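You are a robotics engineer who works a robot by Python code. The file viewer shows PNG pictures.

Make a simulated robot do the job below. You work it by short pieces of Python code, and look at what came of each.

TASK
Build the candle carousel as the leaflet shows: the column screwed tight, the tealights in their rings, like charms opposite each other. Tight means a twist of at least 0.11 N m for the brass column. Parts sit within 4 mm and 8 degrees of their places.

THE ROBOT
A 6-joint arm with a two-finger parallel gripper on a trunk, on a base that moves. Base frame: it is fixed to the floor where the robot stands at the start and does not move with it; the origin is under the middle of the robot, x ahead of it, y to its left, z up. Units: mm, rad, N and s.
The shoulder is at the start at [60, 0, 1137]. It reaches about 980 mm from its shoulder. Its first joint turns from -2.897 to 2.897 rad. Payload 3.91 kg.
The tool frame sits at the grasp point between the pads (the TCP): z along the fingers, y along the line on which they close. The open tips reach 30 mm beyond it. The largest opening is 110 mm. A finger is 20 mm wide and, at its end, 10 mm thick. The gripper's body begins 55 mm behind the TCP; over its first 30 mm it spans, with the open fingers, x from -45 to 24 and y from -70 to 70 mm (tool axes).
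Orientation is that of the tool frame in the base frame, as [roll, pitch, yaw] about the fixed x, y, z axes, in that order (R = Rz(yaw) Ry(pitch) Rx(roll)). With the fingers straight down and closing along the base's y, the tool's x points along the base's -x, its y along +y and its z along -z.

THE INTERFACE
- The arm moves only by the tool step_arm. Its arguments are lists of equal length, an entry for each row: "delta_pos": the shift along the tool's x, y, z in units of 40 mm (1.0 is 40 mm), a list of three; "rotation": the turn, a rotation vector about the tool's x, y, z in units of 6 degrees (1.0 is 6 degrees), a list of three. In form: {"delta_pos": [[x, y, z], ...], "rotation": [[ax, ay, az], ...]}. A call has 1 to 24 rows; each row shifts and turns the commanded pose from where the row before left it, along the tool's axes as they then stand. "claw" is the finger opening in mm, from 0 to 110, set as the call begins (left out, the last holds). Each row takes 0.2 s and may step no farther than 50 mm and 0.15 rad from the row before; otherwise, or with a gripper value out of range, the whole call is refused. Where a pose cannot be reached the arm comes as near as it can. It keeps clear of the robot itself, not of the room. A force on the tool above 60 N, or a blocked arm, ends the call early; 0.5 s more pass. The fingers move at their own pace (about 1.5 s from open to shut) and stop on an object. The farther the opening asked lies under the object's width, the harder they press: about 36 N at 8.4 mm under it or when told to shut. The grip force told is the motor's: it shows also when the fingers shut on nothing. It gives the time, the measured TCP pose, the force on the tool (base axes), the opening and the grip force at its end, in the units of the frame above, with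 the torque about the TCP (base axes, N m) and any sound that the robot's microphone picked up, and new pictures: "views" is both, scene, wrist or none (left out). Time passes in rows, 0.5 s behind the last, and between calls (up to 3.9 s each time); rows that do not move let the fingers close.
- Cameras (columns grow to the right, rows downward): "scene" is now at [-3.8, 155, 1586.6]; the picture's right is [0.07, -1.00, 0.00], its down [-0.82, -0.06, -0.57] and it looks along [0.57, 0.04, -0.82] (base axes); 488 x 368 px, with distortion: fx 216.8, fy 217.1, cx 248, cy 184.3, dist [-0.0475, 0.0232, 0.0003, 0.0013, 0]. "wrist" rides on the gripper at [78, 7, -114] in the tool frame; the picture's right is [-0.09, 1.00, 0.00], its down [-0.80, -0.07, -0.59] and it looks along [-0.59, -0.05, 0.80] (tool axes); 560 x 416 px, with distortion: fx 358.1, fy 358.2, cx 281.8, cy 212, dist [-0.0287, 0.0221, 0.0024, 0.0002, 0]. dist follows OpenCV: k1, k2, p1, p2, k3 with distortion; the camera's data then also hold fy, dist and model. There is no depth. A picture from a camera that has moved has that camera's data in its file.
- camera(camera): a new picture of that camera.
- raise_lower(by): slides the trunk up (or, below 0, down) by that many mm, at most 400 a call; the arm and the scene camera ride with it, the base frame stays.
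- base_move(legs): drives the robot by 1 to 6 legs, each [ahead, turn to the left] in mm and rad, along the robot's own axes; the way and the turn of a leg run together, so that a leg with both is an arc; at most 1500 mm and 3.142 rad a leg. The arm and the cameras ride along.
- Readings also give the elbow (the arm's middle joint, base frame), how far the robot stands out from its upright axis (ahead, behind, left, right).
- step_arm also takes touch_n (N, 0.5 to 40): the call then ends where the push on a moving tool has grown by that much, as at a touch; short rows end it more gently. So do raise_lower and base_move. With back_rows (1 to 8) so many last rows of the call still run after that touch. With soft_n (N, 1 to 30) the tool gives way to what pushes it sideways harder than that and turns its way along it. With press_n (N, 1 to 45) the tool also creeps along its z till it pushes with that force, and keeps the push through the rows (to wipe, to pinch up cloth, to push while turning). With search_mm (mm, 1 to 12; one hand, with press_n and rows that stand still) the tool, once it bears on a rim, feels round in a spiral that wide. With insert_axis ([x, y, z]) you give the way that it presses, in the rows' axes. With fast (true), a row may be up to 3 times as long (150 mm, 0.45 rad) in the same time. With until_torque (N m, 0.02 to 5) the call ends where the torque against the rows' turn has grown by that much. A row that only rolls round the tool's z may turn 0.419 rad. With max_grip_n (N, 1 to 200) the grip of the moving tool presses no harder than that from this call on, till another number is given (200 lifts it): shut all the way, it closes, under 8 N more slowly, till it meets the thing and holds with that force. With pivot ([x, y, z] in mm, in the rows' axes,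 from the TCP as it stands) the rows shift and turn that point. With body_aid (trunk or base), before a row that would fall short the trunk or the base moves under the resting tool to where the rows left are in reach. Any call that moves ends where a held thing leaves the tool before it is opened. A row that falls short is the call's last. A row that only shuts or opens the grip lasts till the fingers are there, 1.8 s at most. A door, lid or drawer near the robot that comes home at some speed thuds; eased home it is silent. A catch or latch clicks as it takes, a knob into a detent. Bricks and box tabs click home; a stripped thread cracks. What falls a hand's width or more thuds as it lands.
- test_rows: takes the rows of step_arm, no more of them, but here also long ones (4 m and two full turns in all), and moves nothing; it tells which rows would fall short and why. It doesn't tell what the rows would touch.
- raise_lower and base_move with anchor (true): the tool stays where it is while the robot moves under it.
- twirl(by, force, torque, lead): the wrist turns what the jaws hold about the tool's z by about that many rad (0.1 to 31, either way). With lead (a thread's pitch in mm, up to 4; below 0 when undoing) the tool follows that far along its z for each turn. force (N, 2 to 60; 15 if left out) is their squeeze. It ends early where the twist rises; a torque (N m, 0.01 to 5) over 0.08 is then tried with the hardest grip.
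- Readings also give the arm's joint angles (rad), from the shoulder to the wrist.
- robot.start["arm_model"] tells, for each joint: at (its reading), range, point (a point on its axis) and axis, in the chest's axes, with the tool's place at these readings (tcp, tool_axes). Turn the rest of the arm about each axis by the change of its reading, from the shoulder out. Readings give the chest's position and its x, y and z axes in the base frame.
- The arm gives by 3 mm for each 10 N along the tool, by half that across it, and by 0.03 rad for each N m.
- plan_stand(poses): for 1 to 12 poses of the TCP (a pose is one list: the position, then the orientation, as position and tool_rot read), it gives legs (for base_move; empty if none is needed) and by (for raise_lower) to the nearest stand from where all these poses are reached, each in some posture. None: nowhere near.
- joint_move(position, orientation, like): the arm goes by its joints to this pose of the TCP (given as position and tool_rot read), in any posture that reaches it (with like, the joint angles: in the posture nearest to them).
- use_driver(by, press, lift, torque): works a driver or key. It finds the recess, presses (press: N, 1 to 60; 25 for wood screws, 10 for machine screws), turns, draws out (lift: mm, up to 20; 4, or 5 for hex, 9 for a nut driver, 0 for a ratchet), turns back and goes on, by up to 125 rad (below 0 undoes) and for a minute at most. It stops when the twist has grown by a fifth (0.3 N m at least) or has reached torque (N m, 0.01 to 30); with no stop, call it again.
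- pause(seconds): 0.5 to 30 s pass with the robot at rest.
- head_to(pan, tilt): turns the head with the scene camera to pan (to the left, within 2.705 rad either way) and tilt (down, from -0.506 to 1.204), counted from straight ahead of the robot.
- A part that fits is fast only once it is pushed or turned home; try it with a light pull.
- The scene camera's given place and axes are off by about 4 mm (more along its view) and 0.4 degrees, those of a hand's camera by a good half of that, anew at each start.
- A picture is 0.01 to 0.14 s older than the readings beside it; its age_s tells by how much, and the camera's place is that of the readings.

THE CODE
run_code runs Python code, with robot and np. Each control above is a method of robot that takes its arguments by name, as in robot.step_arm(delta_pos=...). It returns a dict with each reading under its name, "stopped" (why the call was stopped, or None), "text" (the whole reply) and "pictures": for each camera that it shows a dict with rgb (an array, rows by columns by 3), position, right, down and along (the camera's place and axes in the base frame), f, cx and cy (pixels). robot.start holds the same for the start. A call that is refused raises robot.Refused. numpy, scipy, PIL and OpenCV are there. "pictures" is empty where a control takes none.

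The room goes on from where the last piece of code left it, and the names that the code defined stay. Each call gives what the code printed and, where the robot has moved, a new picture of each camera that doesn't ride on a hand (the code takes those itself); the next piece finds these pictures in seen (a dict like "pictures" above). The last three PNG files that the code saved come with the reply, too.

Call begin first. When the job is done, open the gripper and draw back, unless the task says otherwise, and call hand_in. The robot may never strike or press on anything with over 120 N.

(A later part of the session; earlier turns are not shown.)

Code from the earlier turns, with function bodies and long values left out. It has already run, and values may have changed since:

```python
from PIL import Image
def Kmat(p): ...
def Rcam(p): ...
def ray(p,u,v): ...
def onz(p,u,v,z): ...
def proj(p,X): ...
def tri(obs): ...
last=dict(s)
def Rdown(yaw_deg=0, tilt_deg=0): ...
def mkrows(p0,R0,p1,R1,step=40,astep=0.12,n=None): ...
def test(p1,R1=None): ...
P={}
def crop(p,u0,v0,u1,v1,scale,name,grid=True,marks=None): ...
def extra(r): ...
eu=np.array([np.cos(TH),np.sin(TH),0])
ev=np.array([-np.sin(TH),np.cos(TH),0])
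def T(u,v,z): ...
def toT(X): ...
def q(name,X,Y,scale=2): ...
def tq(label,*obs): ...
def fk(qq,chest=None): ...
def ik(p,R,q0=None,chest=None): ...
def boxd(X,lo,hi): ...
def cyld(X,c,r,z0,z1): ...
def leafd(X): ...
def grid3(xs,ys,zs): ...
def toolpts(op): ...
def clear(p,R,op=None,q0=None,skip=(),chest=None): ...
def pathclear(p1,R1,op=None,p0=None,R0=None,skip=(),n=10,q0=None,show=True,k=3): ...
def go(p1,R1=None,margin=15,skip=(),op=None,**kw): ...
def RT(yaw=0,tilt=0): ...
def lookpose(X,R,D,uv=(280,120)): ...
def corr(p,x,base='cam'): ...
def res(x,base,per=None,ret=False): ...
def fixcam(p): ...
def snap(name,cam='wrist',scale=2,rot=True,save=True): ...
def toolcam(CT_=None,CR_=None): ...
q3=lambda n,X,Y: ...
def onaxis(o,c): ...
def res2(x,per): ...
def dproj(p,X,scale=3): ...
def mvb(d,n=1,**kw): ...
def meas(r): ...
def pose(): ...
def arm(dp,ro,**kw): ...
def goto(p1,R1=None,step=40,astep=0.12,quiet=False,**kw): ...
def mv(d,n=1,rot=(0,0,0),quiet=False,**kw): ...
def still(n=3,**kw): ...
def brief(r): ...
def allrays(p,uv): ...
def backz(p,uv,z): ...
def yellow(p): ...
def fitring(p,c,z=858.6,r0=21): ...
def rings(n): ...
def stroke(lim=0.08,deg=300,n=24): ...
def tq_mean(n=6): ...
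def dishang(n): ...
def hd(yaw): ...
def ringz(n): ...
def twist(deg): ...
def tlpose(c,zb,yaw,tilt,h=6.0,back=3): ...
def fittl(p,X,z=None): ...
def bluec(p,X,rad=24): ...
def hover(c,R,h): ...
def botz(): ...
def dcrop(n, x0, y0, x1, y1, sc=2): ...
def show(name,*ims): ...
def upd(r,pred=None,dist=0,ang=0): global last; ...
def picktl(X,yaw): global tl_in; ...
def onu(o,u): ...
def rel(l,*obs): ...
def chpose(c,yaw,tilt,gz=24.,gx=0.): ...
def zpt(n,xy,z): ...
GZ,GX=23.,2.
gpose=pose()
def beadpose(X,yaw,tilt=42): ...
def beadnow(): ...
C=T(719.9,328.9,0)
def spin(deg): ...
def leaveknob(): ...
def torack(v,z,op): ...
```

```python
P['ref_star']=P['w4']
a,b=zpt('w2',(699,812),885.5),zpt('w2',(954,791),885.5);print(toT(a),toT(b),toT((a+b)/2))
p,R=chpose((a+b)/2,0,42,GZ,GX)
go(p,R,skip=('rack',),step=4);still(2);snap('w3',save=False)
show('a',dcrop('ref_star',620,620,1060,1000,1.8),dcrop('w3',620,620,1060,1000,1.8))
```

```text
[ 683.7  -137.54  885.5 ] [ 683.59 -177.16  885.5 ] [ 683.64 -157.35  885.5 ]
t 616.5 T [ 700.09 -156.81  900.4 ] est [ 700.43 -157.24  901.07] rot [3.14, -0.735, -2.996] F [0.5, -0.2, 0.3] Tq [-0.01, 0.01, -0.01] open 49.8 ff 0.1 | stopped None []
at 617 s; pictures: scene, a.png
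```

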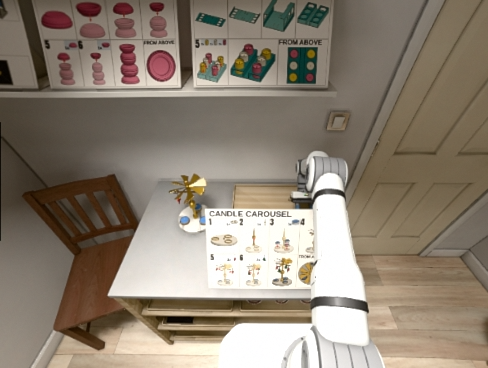

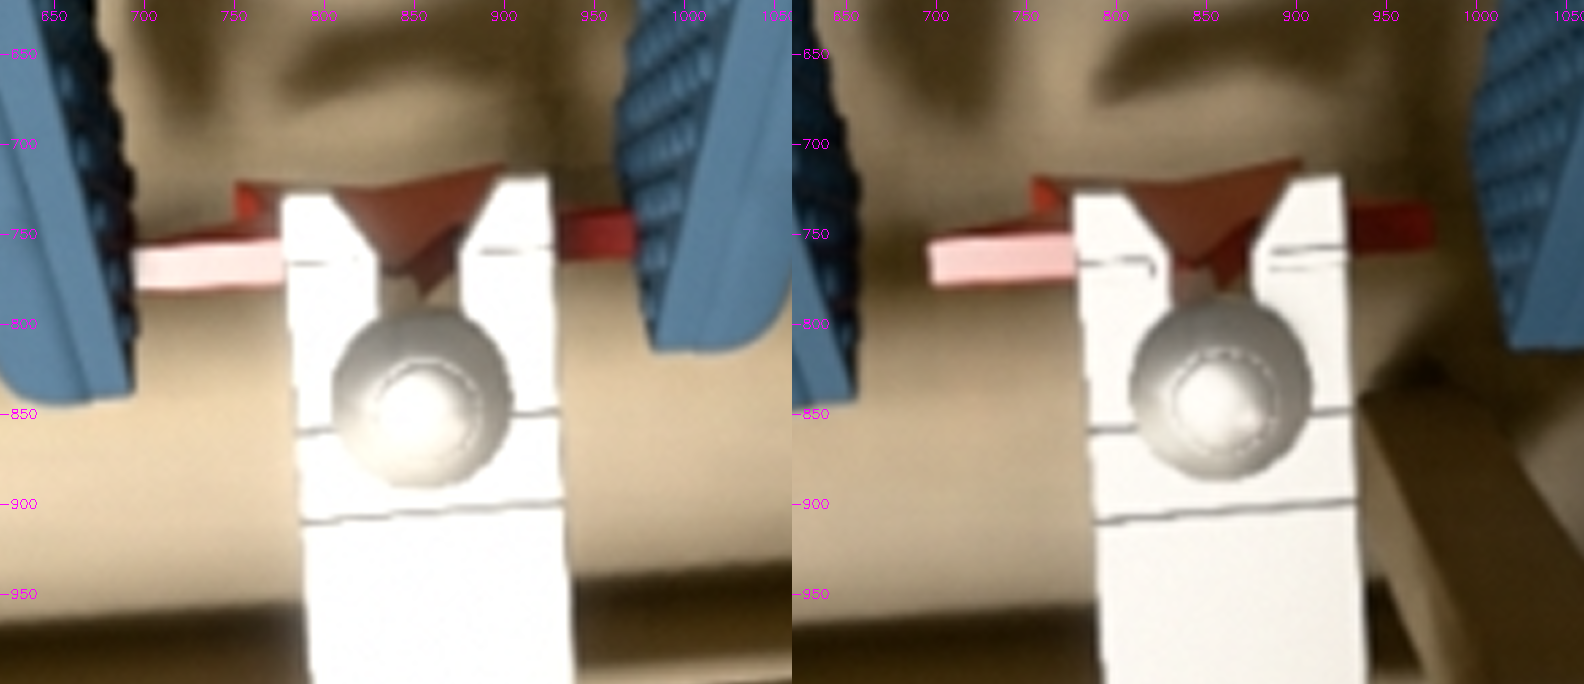

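```python
def takecharm():
    global gpose
    still(10,claw=0,max_grip_n=5);brief(last);snap('w4',save=False);gpose=pose()
    mvb((0,0,4.5),3);still(2);snap('w5',save=False)
def carry(zb):
    mvb(20*eu,8);still(2);snap('w6',save=False)
    p,R=pose();go(np.r_[p[:2],985],R,skip=('rack',),step=15,margin=10,quiet=True)
    go(T(725,60,1010),RT(-45,-42),step=20,astep=0.08,quiet=True)
    p,R=beadpose(C-130*ev+[0,0,zb],-90);go(p,R,step=20,astep=0.08,quiet=True);still(2)
    p,R=beadpose(C-77*ev+[0,0,zb],-90);go(p,R,step=8);still(2);snap('w7',scale=3)
takecharm()
bead_in=gpose[1].T@(zpt('w4',(856,837),923.2)-gpose[0]);print(bead_in)
carry(1029.5)
show('a',dcrop('w4',700,660,1000,1060,1.8),dcrop('w5',700,660,1000,1060,1.8),dcrop('w6',700,660,1000,1060,1.8))
```

```text
t 620.2 T [ 699.69 -156.75  900.6 ] est [ 700.28 -157.14  900.98] rot [3.14, -0.734, -2.996] F [-0.1, -0.6, 0.0] Tq [0.02, 0.0, -0.02] open 39.2 ff 8.1 | stopped None ['mean force: [0.16, 0.01, 0.51]']
t 621.2 T [ 700.73 -158.01  906.8 ] est [ 700.37 -157.3   905.73] rot [3.141, -0.735, -2.997] F [-0.1, 0.4, -1.3] Tq [0.03, -0.01, 0.02] open 39.2 ff 7.4 | stopped None []
[27.37  0.05 -5.24]
t 623.7 T [ 722.86 -157.22  905.2 ] est [ 720.83 -157.29  905.63] rot [3.139, -0.735, -2.996] F [0.8, 0.4, 0.5] Tq [-0.01, 0.01, 0.02] open 39.2 ff 7.4 | stopped None []
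t 633.2 T [ 719.73  234.53 1007.8 ] est [ 719.82  234.92 1007.43] rot [-3.139, -0.732, 1.71] F [0.7, 0.3, -0.9] Tq [0.03, 0.01, -0.03] open 39.2 ff 7.7 | stopped None []
at 634 s; pictures: scene, w7.png, a.png
```

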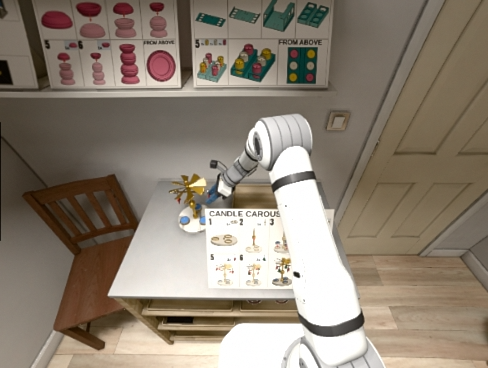

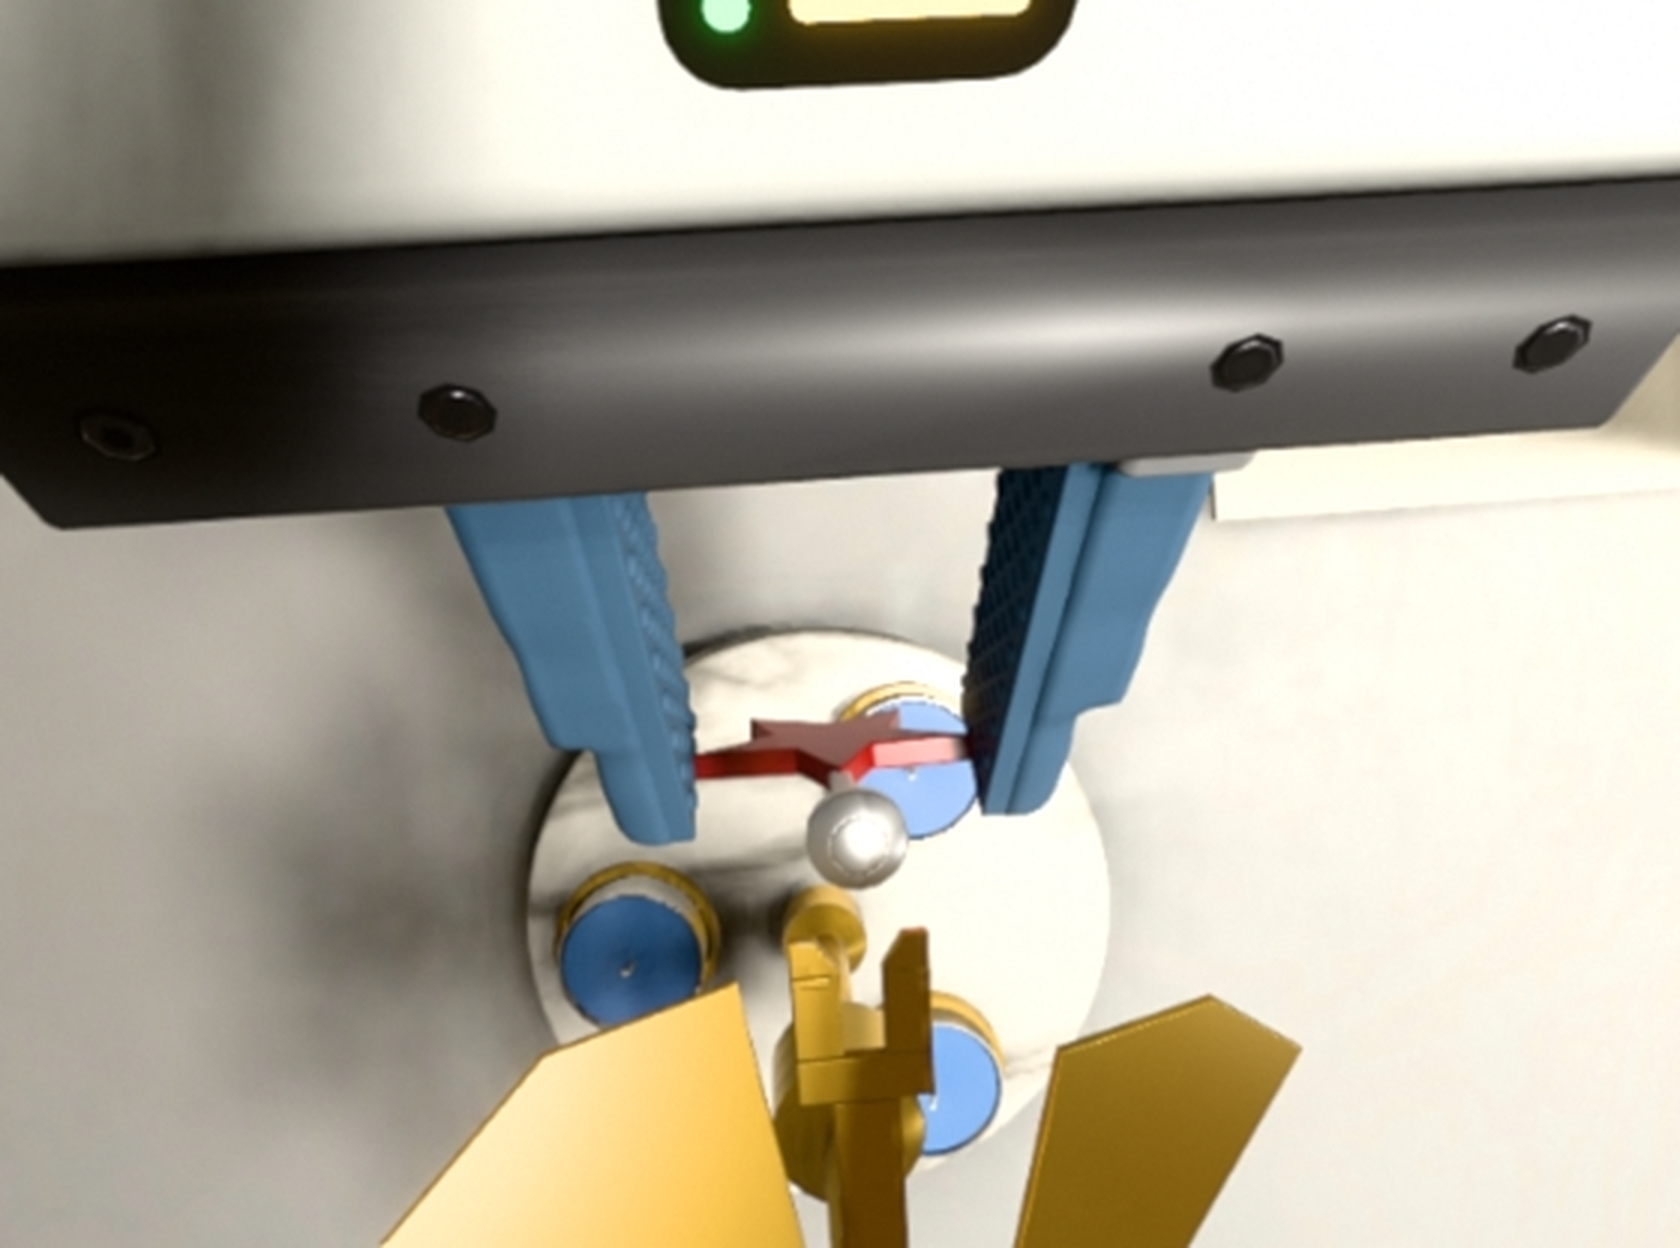

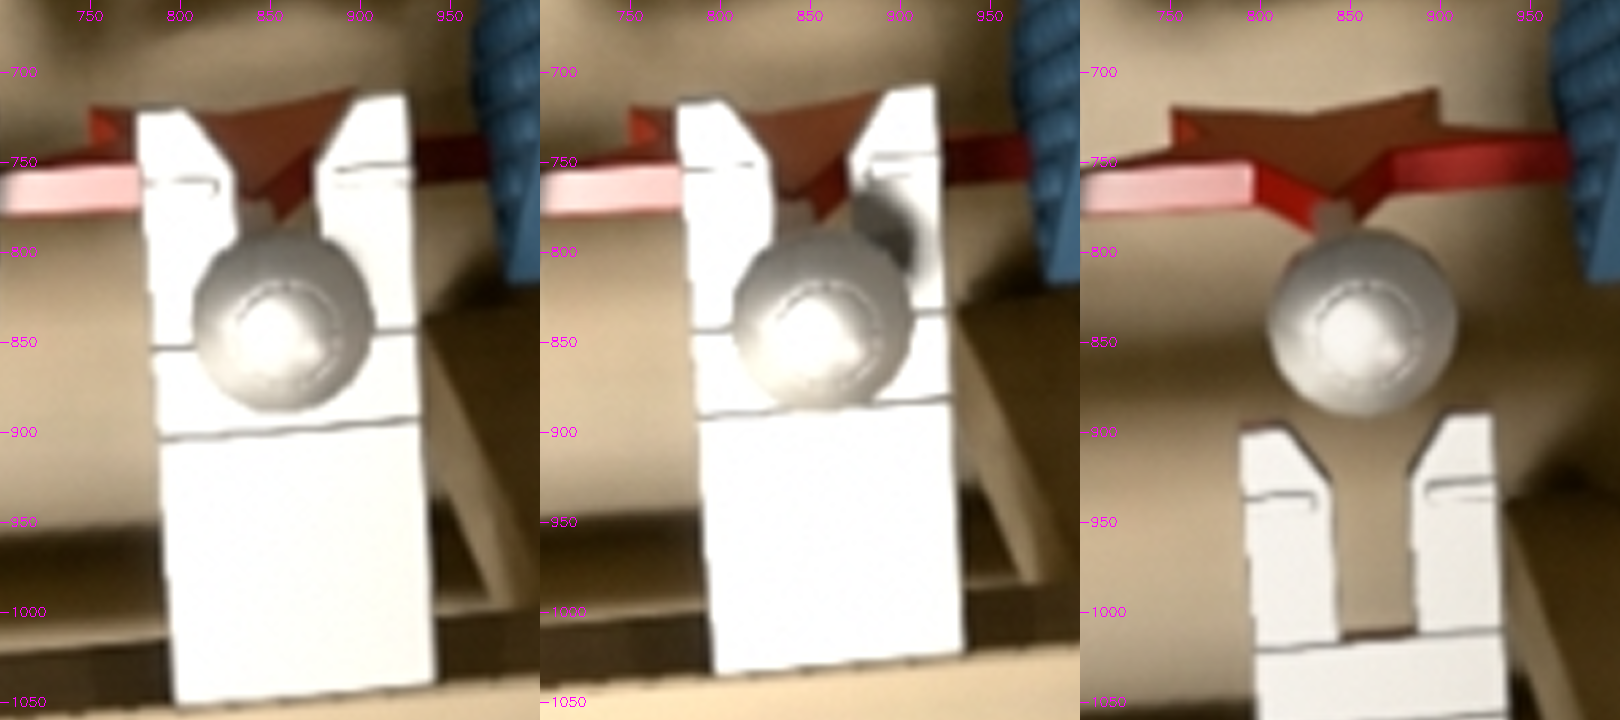

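```python
mvb(0.9*eu+11.5*ev,5);still(2);snap('x1',save=False)
Image.fromarray(dcrop('x1',620,620,1060,1100,2.2)).save('a.png')
```

```text
t 635.0 T [ 719.79  247.05 1007.8 ] est [ 720.5   246.57 1007.52] rot [-3.141, -0.732, 1.712] F [-0.3, -0.3, -0.4] Tq [-0.02, -0.01, 0.01] open 39.2 ff 7.7 | stopped None []
at 636 s; pictures: scene, a.png
```

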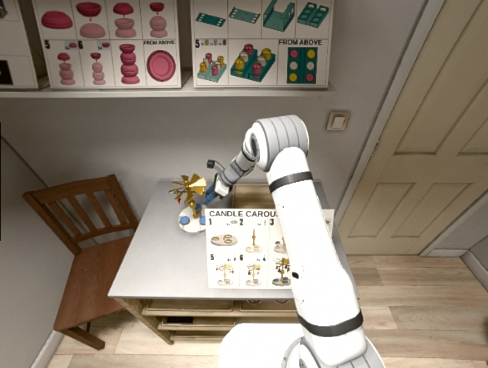

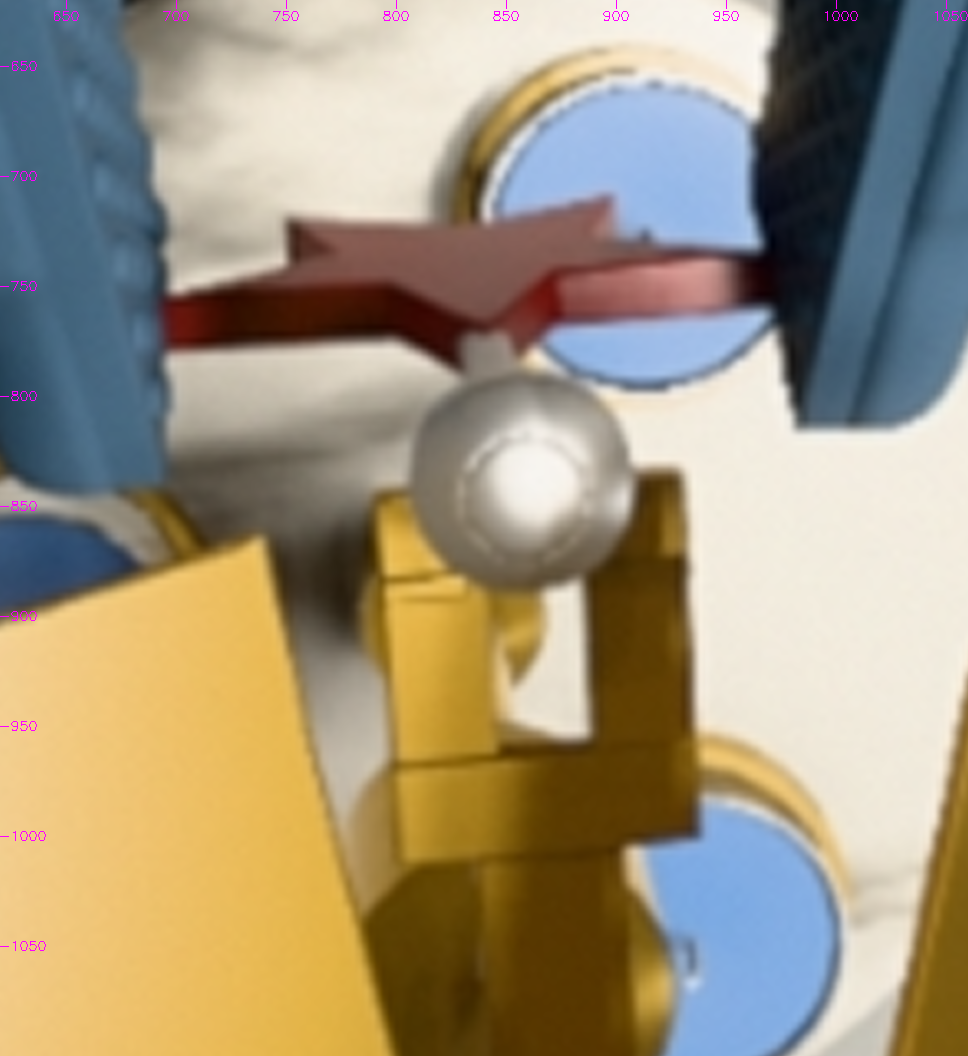

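```python
mvb(13.3*ev,7);still(2);snap('x2',save=False)
mvb((0,0,-4.0),4);still(2);snap('x3',save=False);print(beadnow())
show('a',dcrop('w4',700,660,1000,960,1.8),dcrop('x2',700,660,1000,960,1.8),dcrop('x3',700,660,1000,960,1.8))
```

```text
t 637.3 T [ 720.15  260.23 1006.6 ] est [ 720.42  259.95 1007.32] rot [-3.139, -0.732, 1.712] F [-0.5, 0.0, -0.7] Tq [0.01, -0.06, -0.01] open 39.2 ff 7.4 | stopped None []
t 638.8 T [ 720.84  259.42 1003.5 ] est [ 720.51  259.84 1003.35] rot [-3.141, -0.732, 1.712] F [-0.1, -0.3, 0.1] Tq [-0.01, 0.01, 0.02] open 39.2 ff 7.4 | stopped None []
[ 720.57  276.69 1025.56]
at 639 s; pictures: scene, a.png
```

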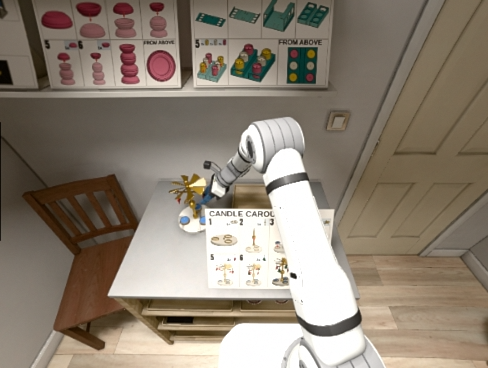

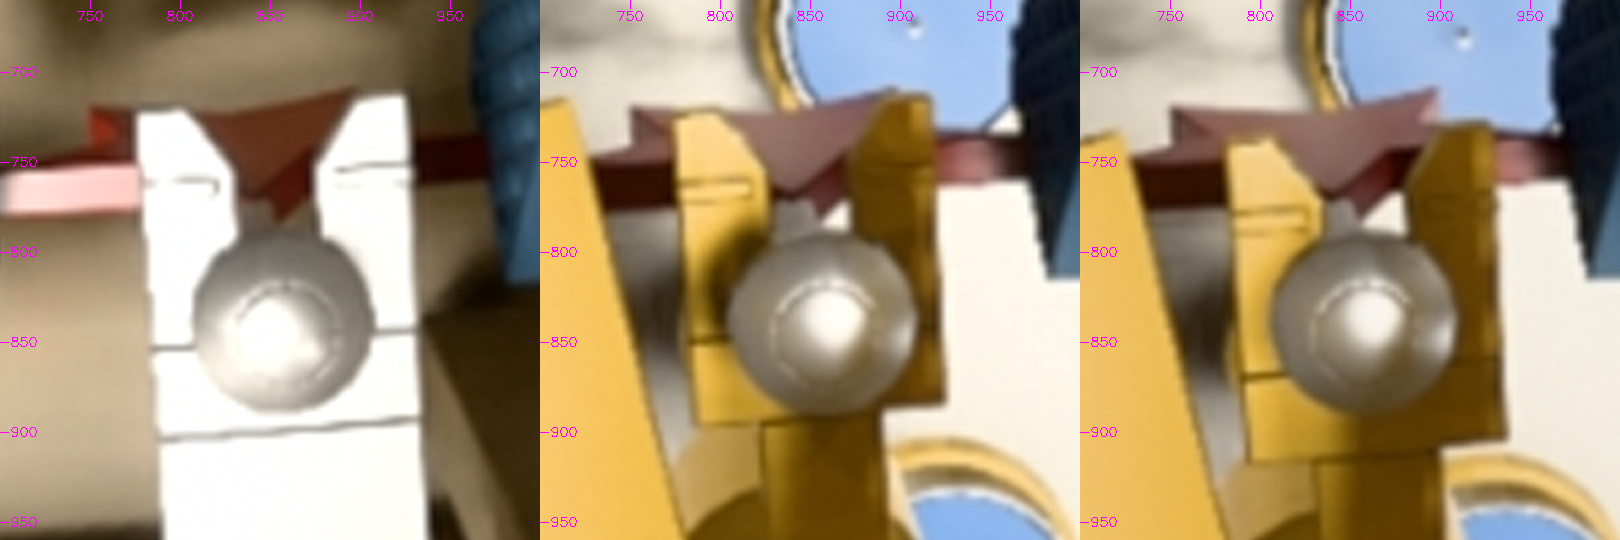

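```python
mvb(1.5*ev-0.4*eu,2);still(2);snap('x4',save=False)
def letgo(op):
    still(6,claw=op);brief(last);upd(robot.pause(seconds=1));snap('x5',save=False)
    mvb(-45*ev+[0,0,8],9);upd(robot.pause(seconds=2));snap('x6',scale=2)
    show('a',dcrop('x4',620,620,1060,1040,1.8),dcrop('x5',620,620,1060,1040,1.8))
letgo(50)
```

```text
t 640.0 T [ 720.28  261.12 1004.1 ] est [ 720.14  261.3  1003.5 ] rot [-3.141, -0.732, 1.712] F [0.8, 0.0, -0.4] Tq [0.02, 0.0, 0.0] open 39.2 ff 8.3 | stopped None []
t 642.1 T [ 720.79  261.15 1003.8 ] est [ 720.26  261.27 1003.55] rot [-3.141, -0.738, 1.713] F [-0.1, 0.4, 0.0] Tq [-0.03, 0.02, 0.03] open 49.9 ff 0.0 | stopped None ['mean force: [0.0, -0.06, -0.34]']
t 645.3 T [ 720.5   215.83 1011.1 ] est [ 720.31  216.19 1011.47] rot [-3.141, -0.738, 1.713] F [0.1, -0.2, 0.1] Tq [0.02, -0.01, 0.01] open 49.9 ff 0.1 | stopped None []
at 647 s; pictures: scene, x6.png, a.png
```

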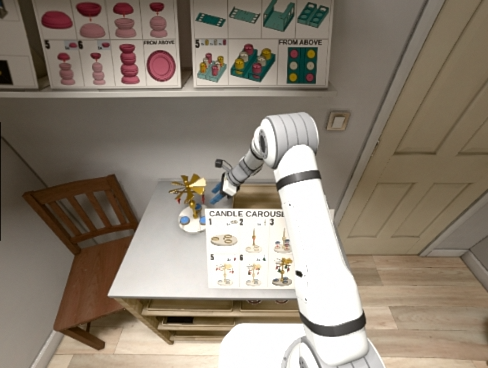

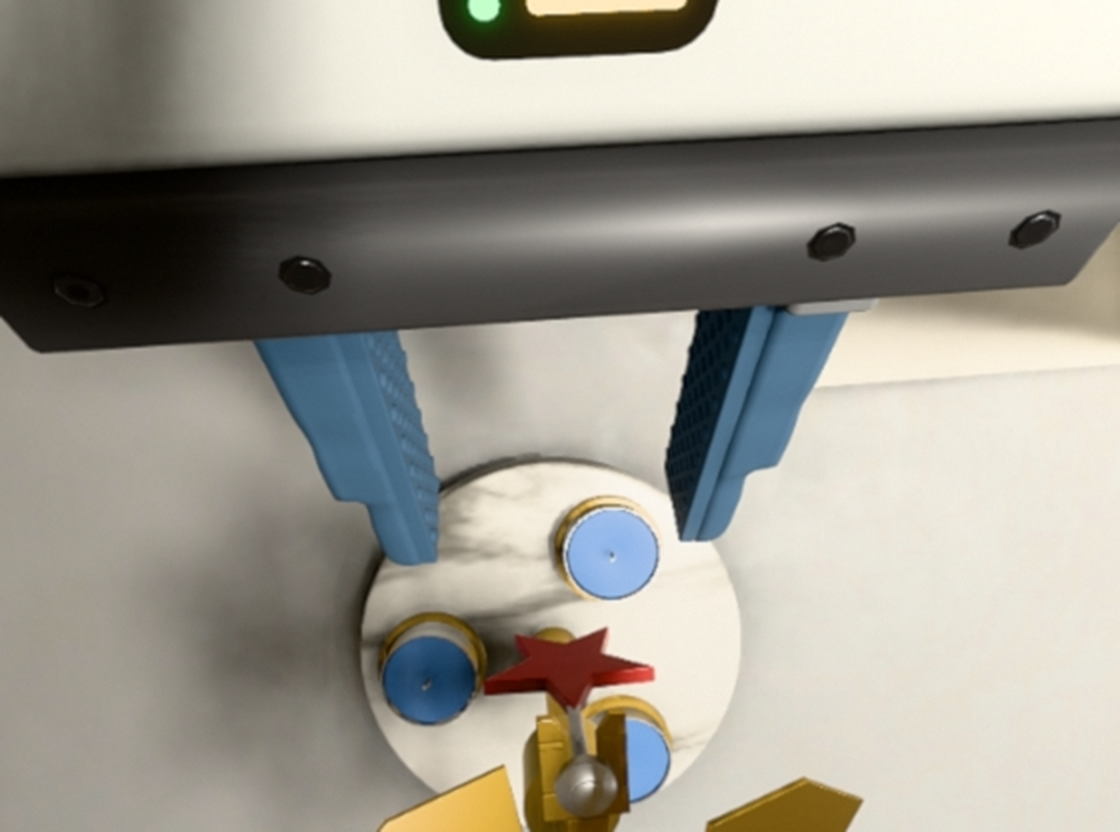

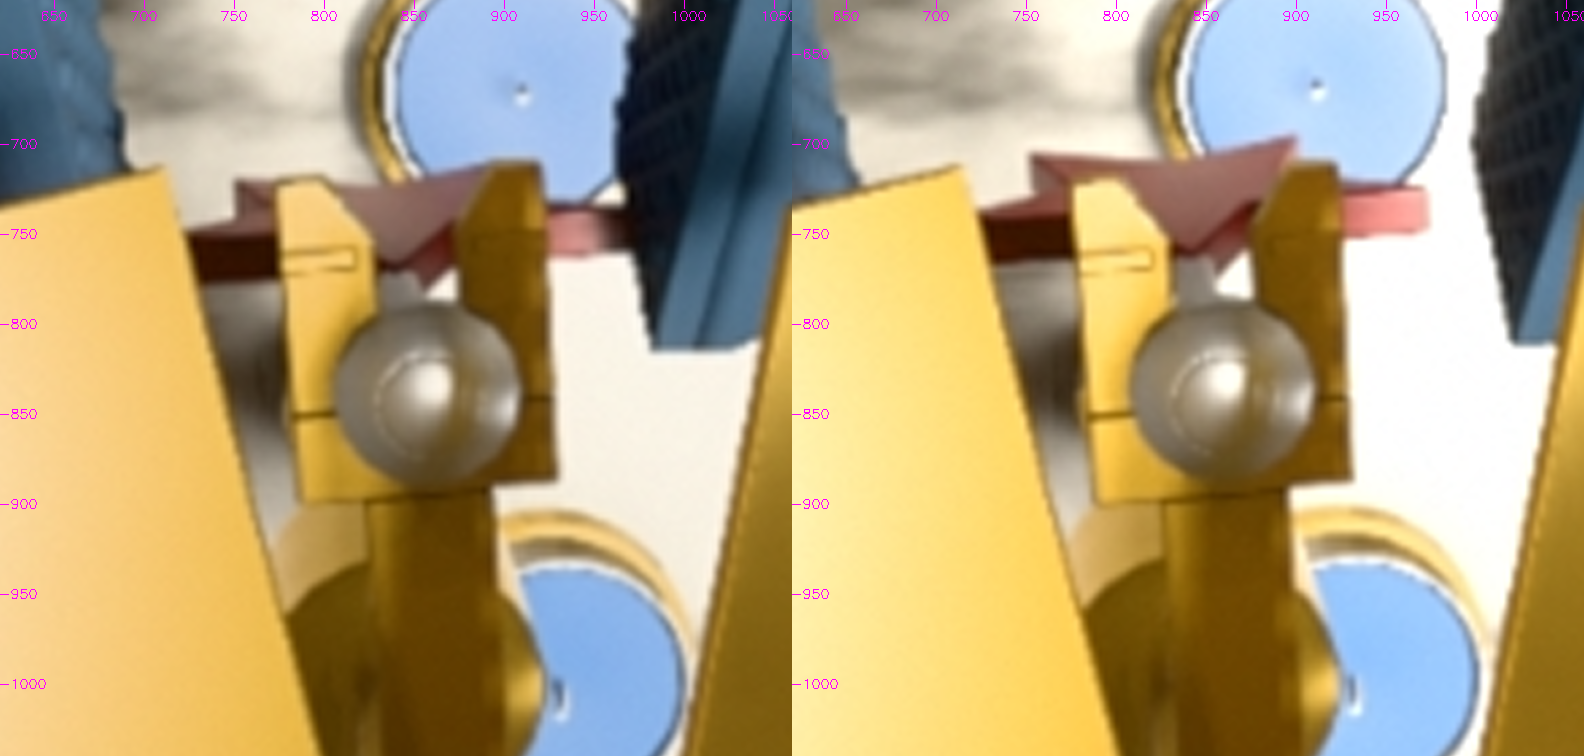

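```python
def toknob(y1,y2):
    go(T(720,170,1080),RT(-90,-30),margin=8,quiet=True);go(T(716,200,1132),RT(-90,0),claw=36,quiet=True);still(2)
    go(C+[0,0,1130],RT(y1,0),step=15,quiet=True);still(2);goto(C+[0,0,1122],RT(y1,0),step=4,quiet=True);still(2)
    go(C+[0,0,1098],RT(y1,0),step=6,margin=3);still(2);snap('r1',save=False)
    go(C+[0,0,1098],RT(y2,0),margin=3,astep=0.09);still(2);snap('r2',save=False)
    show('a',dcrop('r1',600,560,1080,1000,1.6),dcrop('r2',600,560,1080,1000,1.6))
toknob(-90,0)
```

```text
t 655.9 T [ 718.84  329.1  1098.1 ] est [ 719.67  328.94 1098.02] rot [3.139, -0.003, 1.711] F [0.0, -0.3, -0.3] Tq [0.02, 0.03, 0.01] open 36.7 ff 0.1 | stopped None []
t 660.5 T [ 718.56  327.82 1098.9 ] est [ 719.24  328.37 1098.44] rot [3.139, -0.002, -2.997] F [-0.2, 0.0, -0.8] Tq [0.0, 0.0, 0.02] open 36.7 ff 0.2 | stopped None []
at 661 s; pictures: scene, a.png
```

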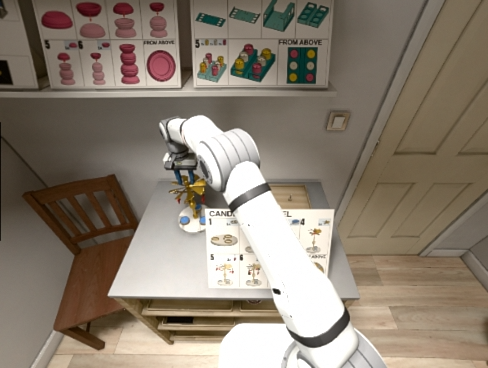

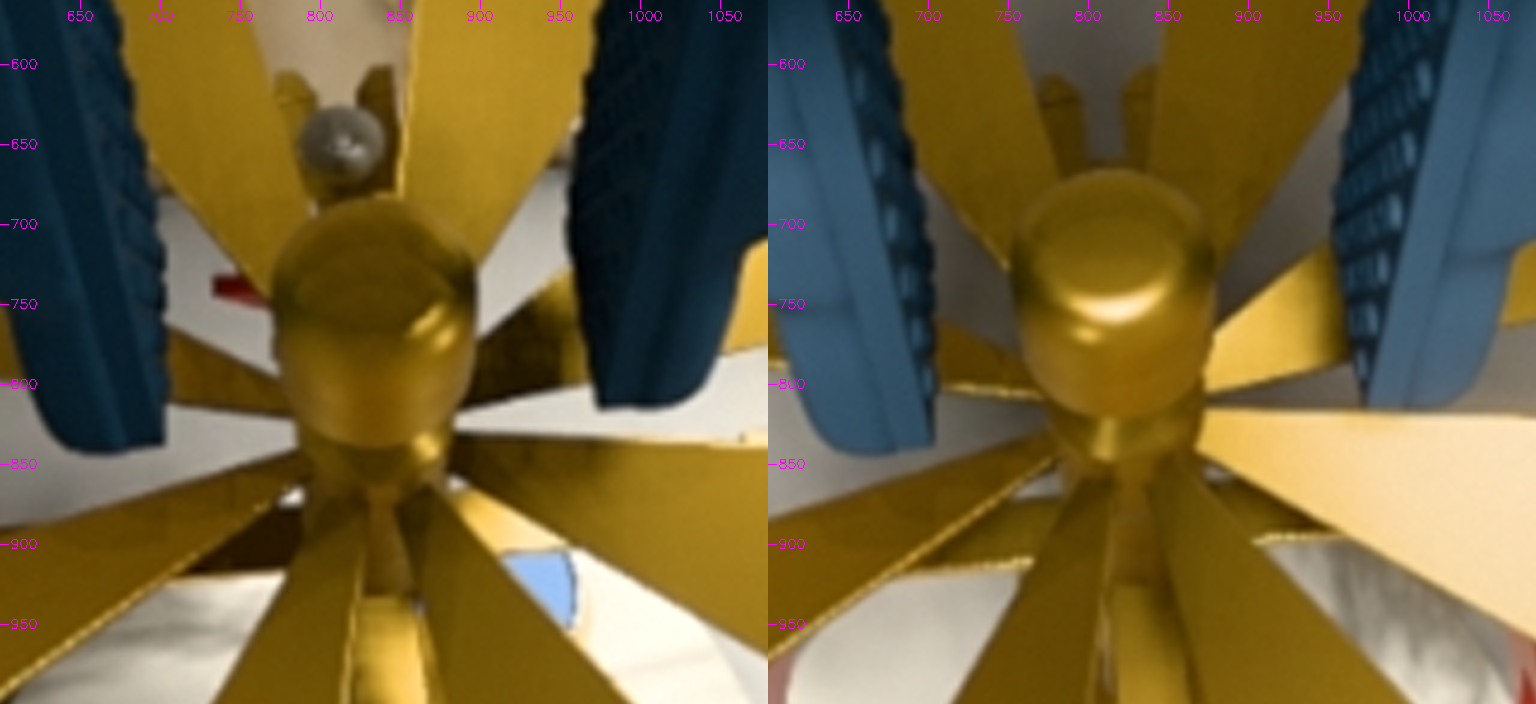

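```python
mvb(1.2*ev,2);spin(90)
leaveknob();torack(21.7,864.8,46);snap('w2',scale=3)
```

```text
t 661.5 T [ 719.39  328.01 1098.9 ] est [ 719.32  329.02 1098.68] rot [3.14, -0.002, -2.999] F [-0.6, -0.7, 0.0] Tq [0.0, 0.02, -0.01] open 36.7 ff 0.0 | stopped None []
t 664.9 T [ 719.96  329.85 1099.  ] est [ 719.47  329.22 1098.76] rot [3.14, -0.002, -2.999] F [0.8, 0.4, -0.4] Tq [0.0, -0.02, -0.02] open 17.0 ff 8.1 | stopped None ['mean force: [0.1, 0.21, 0.17]']
[-0.8, -0.1, 0.6] [-0.01, 0.01, 0.02] None []
[-0.4, 0.6, 1.3] [0.06, -0.02, -0.01] None []
t 688.4 T [711.21  19.99 893.8 ] est [711.41  21.26 894.36] rot [3.136, -0.732, -3.0] F [1.1, -0.1, -0.8] Tq [0.03, 0.0, -0.02] open 46.1 ff 0.1 | stopped None []
at 689 s; pictures: scene, r4.png, w2.png
```

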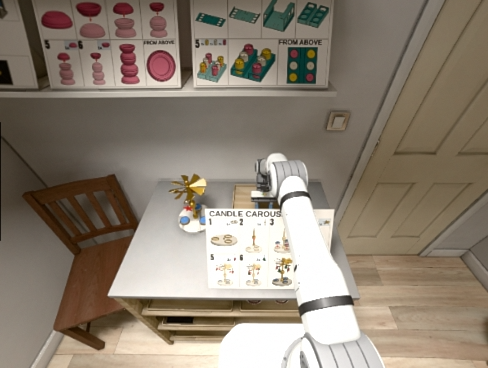

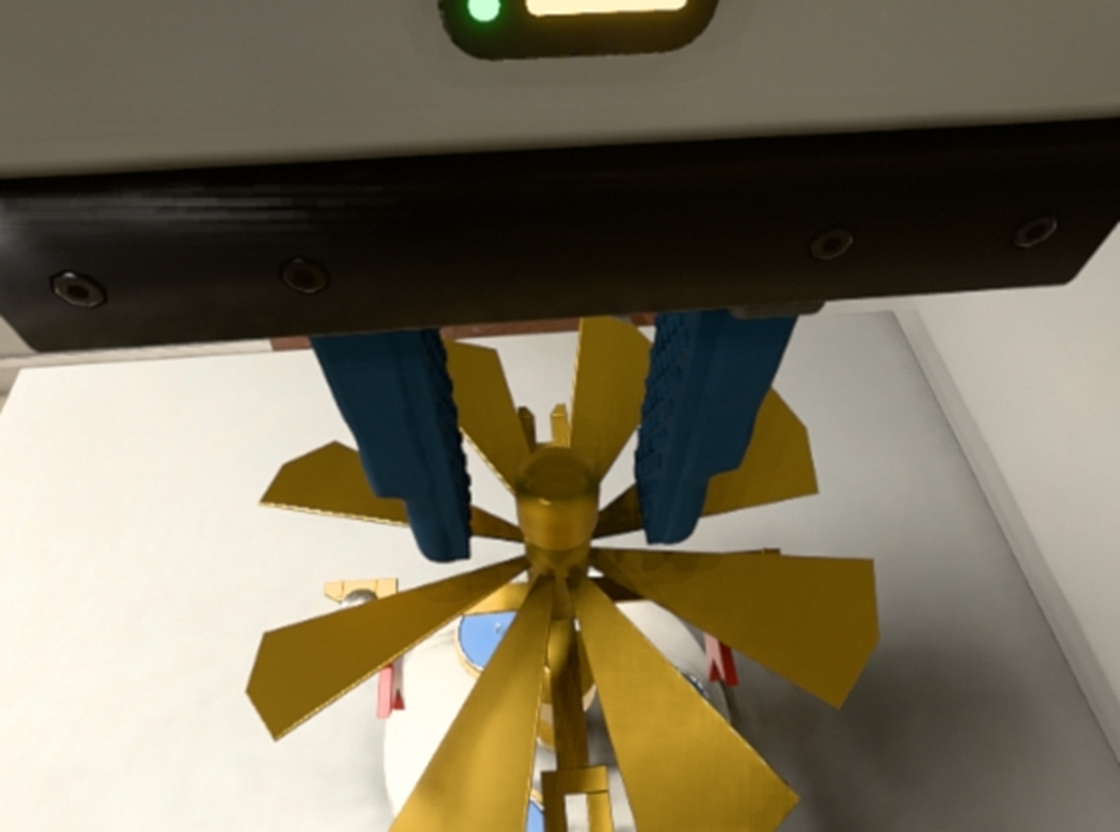

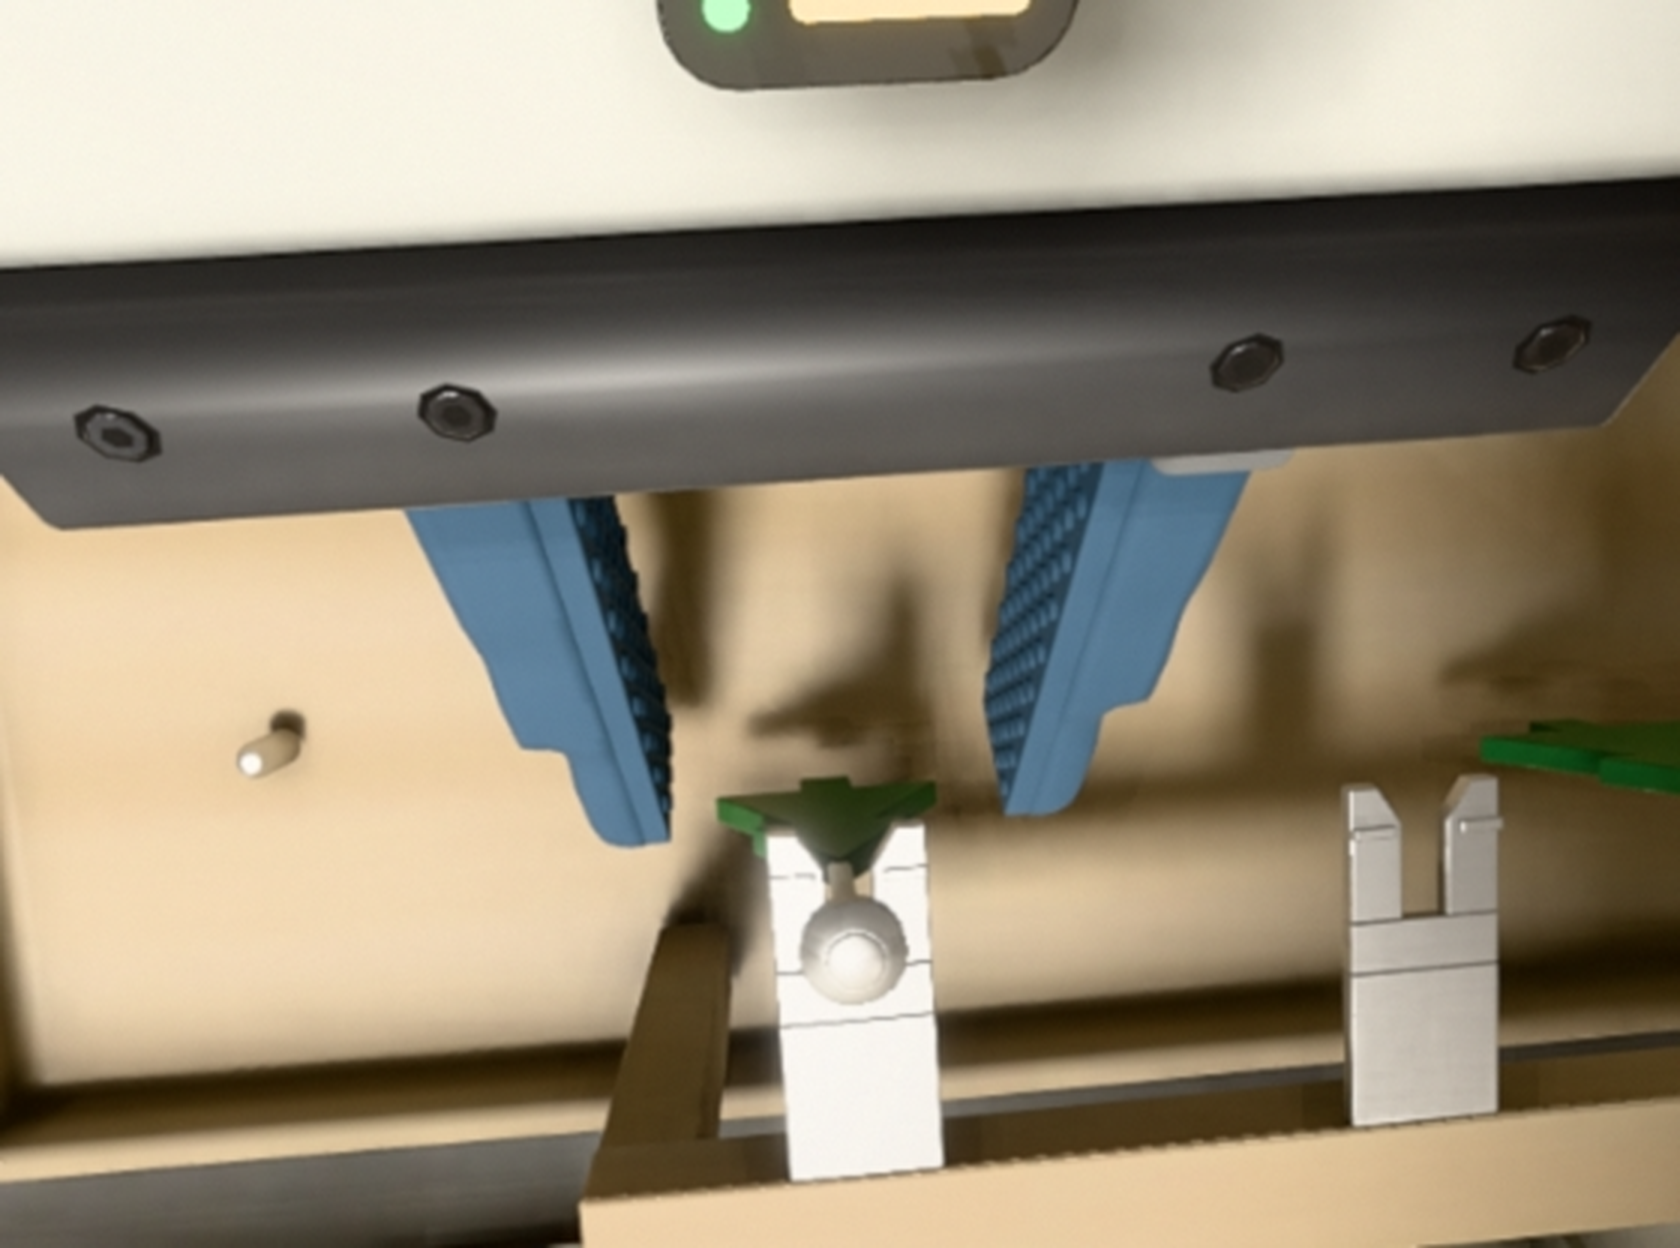

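```python
a,b=zpt('w2',(718,810),865.5),zpt('w2',(935,793),865.5);print(toT(a),toT(b),toT((a+b)/2))
p,R=chpose((a+b)/2,0,42,GZ,GX)
go(p,R,skip=('rack',),step=4,margin=8);still(2);snap('w3',save=False)
print(dproj(toolcam(),[(GX,y,GZ) for y in(16.5,0,-16.5)]))
Image.fromarray(dcrop('w3',620,620,1060,1060,2.2)).save('a.png')
```

```text
[684.36  39.13 865.5 ] [684.15   5.58 865.5 ] [684.25  22.35 865.5 ]
t 690.3 T [701.51  21.37 881.1 ] est [701.22  22.13 881.22] rot [-3.139, -0.732, -2.998] F [0.3, 0.5, -0.1] Tq [-0.01, 0.0, 0.02] open 46.1 ff 0.0 | stopped None []
[[717.18 764.7 ]
 [834.43 755.2 ]
 [950.34 745.66]]
at 691 s; pictures: scene, a.png
```

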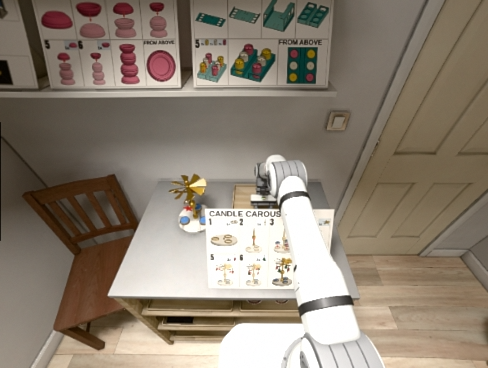

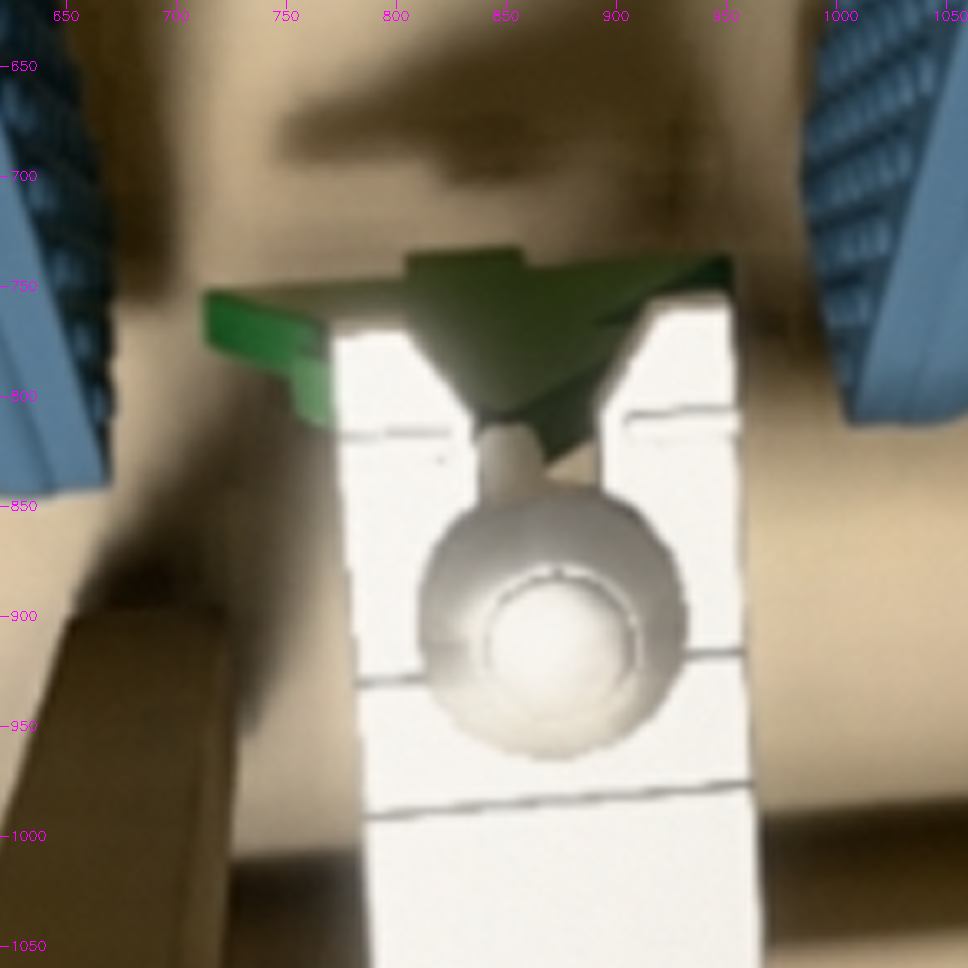

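```python
takecharm()
show('a',dcrop('w4',660,660,1040,1060,2),dcrop('w5',660,660,1040,1060,2))
```

```text
t 693.9 T [701.69  21.24 881.4 ] est [701.22  22.13 881.22] rot [-3.137, -0.732, -3.001] F [-0.3, 0.0, -0.5] Tq [0.02, 0.0, -0.02] open 33.4 ff 4.6 | stopped None ['mean force: [0.02, 0.04, -0.2]']
t 694.8 T [701.93  22.22 885.2 ] est [701.37  22.15 885.61] rot [-3.139, -0.732, -3.001] F [0.3, 1.2, -0.2] Tq [0.03, -0.01, 0.0] open 33.4 ff 4.5 | stopped None []
at 695 s; pictures: scene, a.png
```

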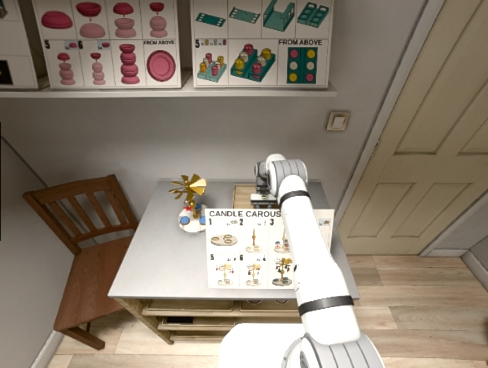

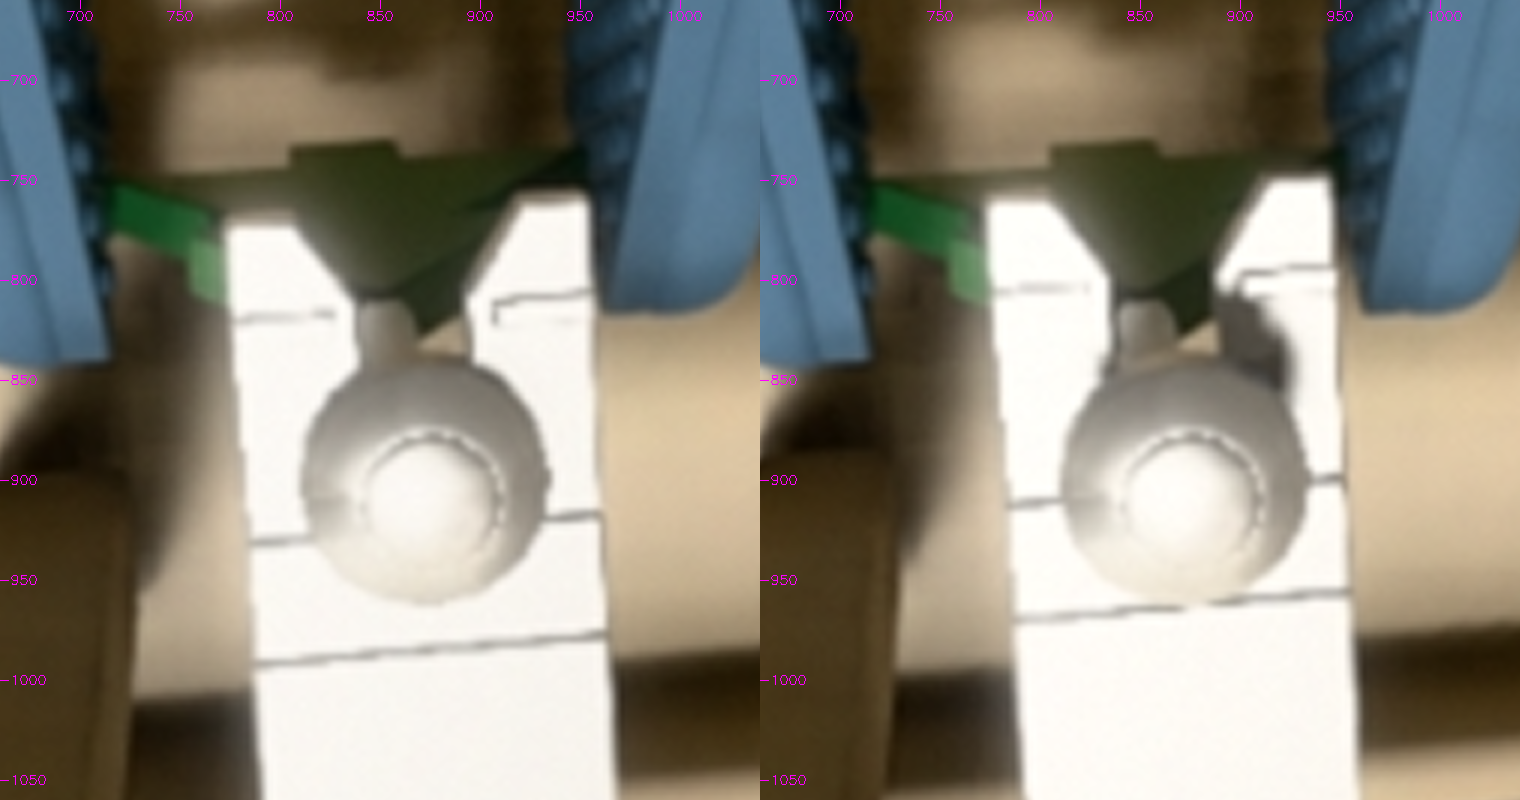

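```python
P['ref_tree']=P['w4'];P['ref_tree_up']=P['w5']
bead_in=gpose[1].T@(zpt('w4',(872,899),923.2)-gpose[0]);print(bead_in)
p,R=beadpose(C-52*ev+[0,0,1028.5],-90);print(clear(p,R,op=44,q0=np.array([-0.3,.9,0,1.5,1.1,.8,1]))[0][:3])
carry(1028.5)
show('a',dcrop('w6',700,700,1040,1220,1.8),dcrop('w7',700,700,1040,1220,1.8))
```

```text
[ 40.14   0.21 -20.35]
[(11.3, 'body', 'top'), (23.8, 'fing', 'top'), (33.4, 'cam', 'top')]
t 697.4 T [720.95  23.15 885.4 ] est [721.28  22.35 885.57] rot [-3.137, -0.732, -3.001] F [-0.9, -0.4, 0.2] Tq [0.02, -0.03, 0.02] open 33.4 ff 4.5 | stopped None []
t 707.2 T [720.73 238.02 987.3 ] est [720.01 236.41 986.76] rot [3.137, -0.734, 1.715] F [0.1, 0.3, -0.4] Tq [-0.01, 0.02, 0.0] open 33.4 ff 4.4 | stopped None []
at 708 s; pictures: scene, w7.png, a.png
```

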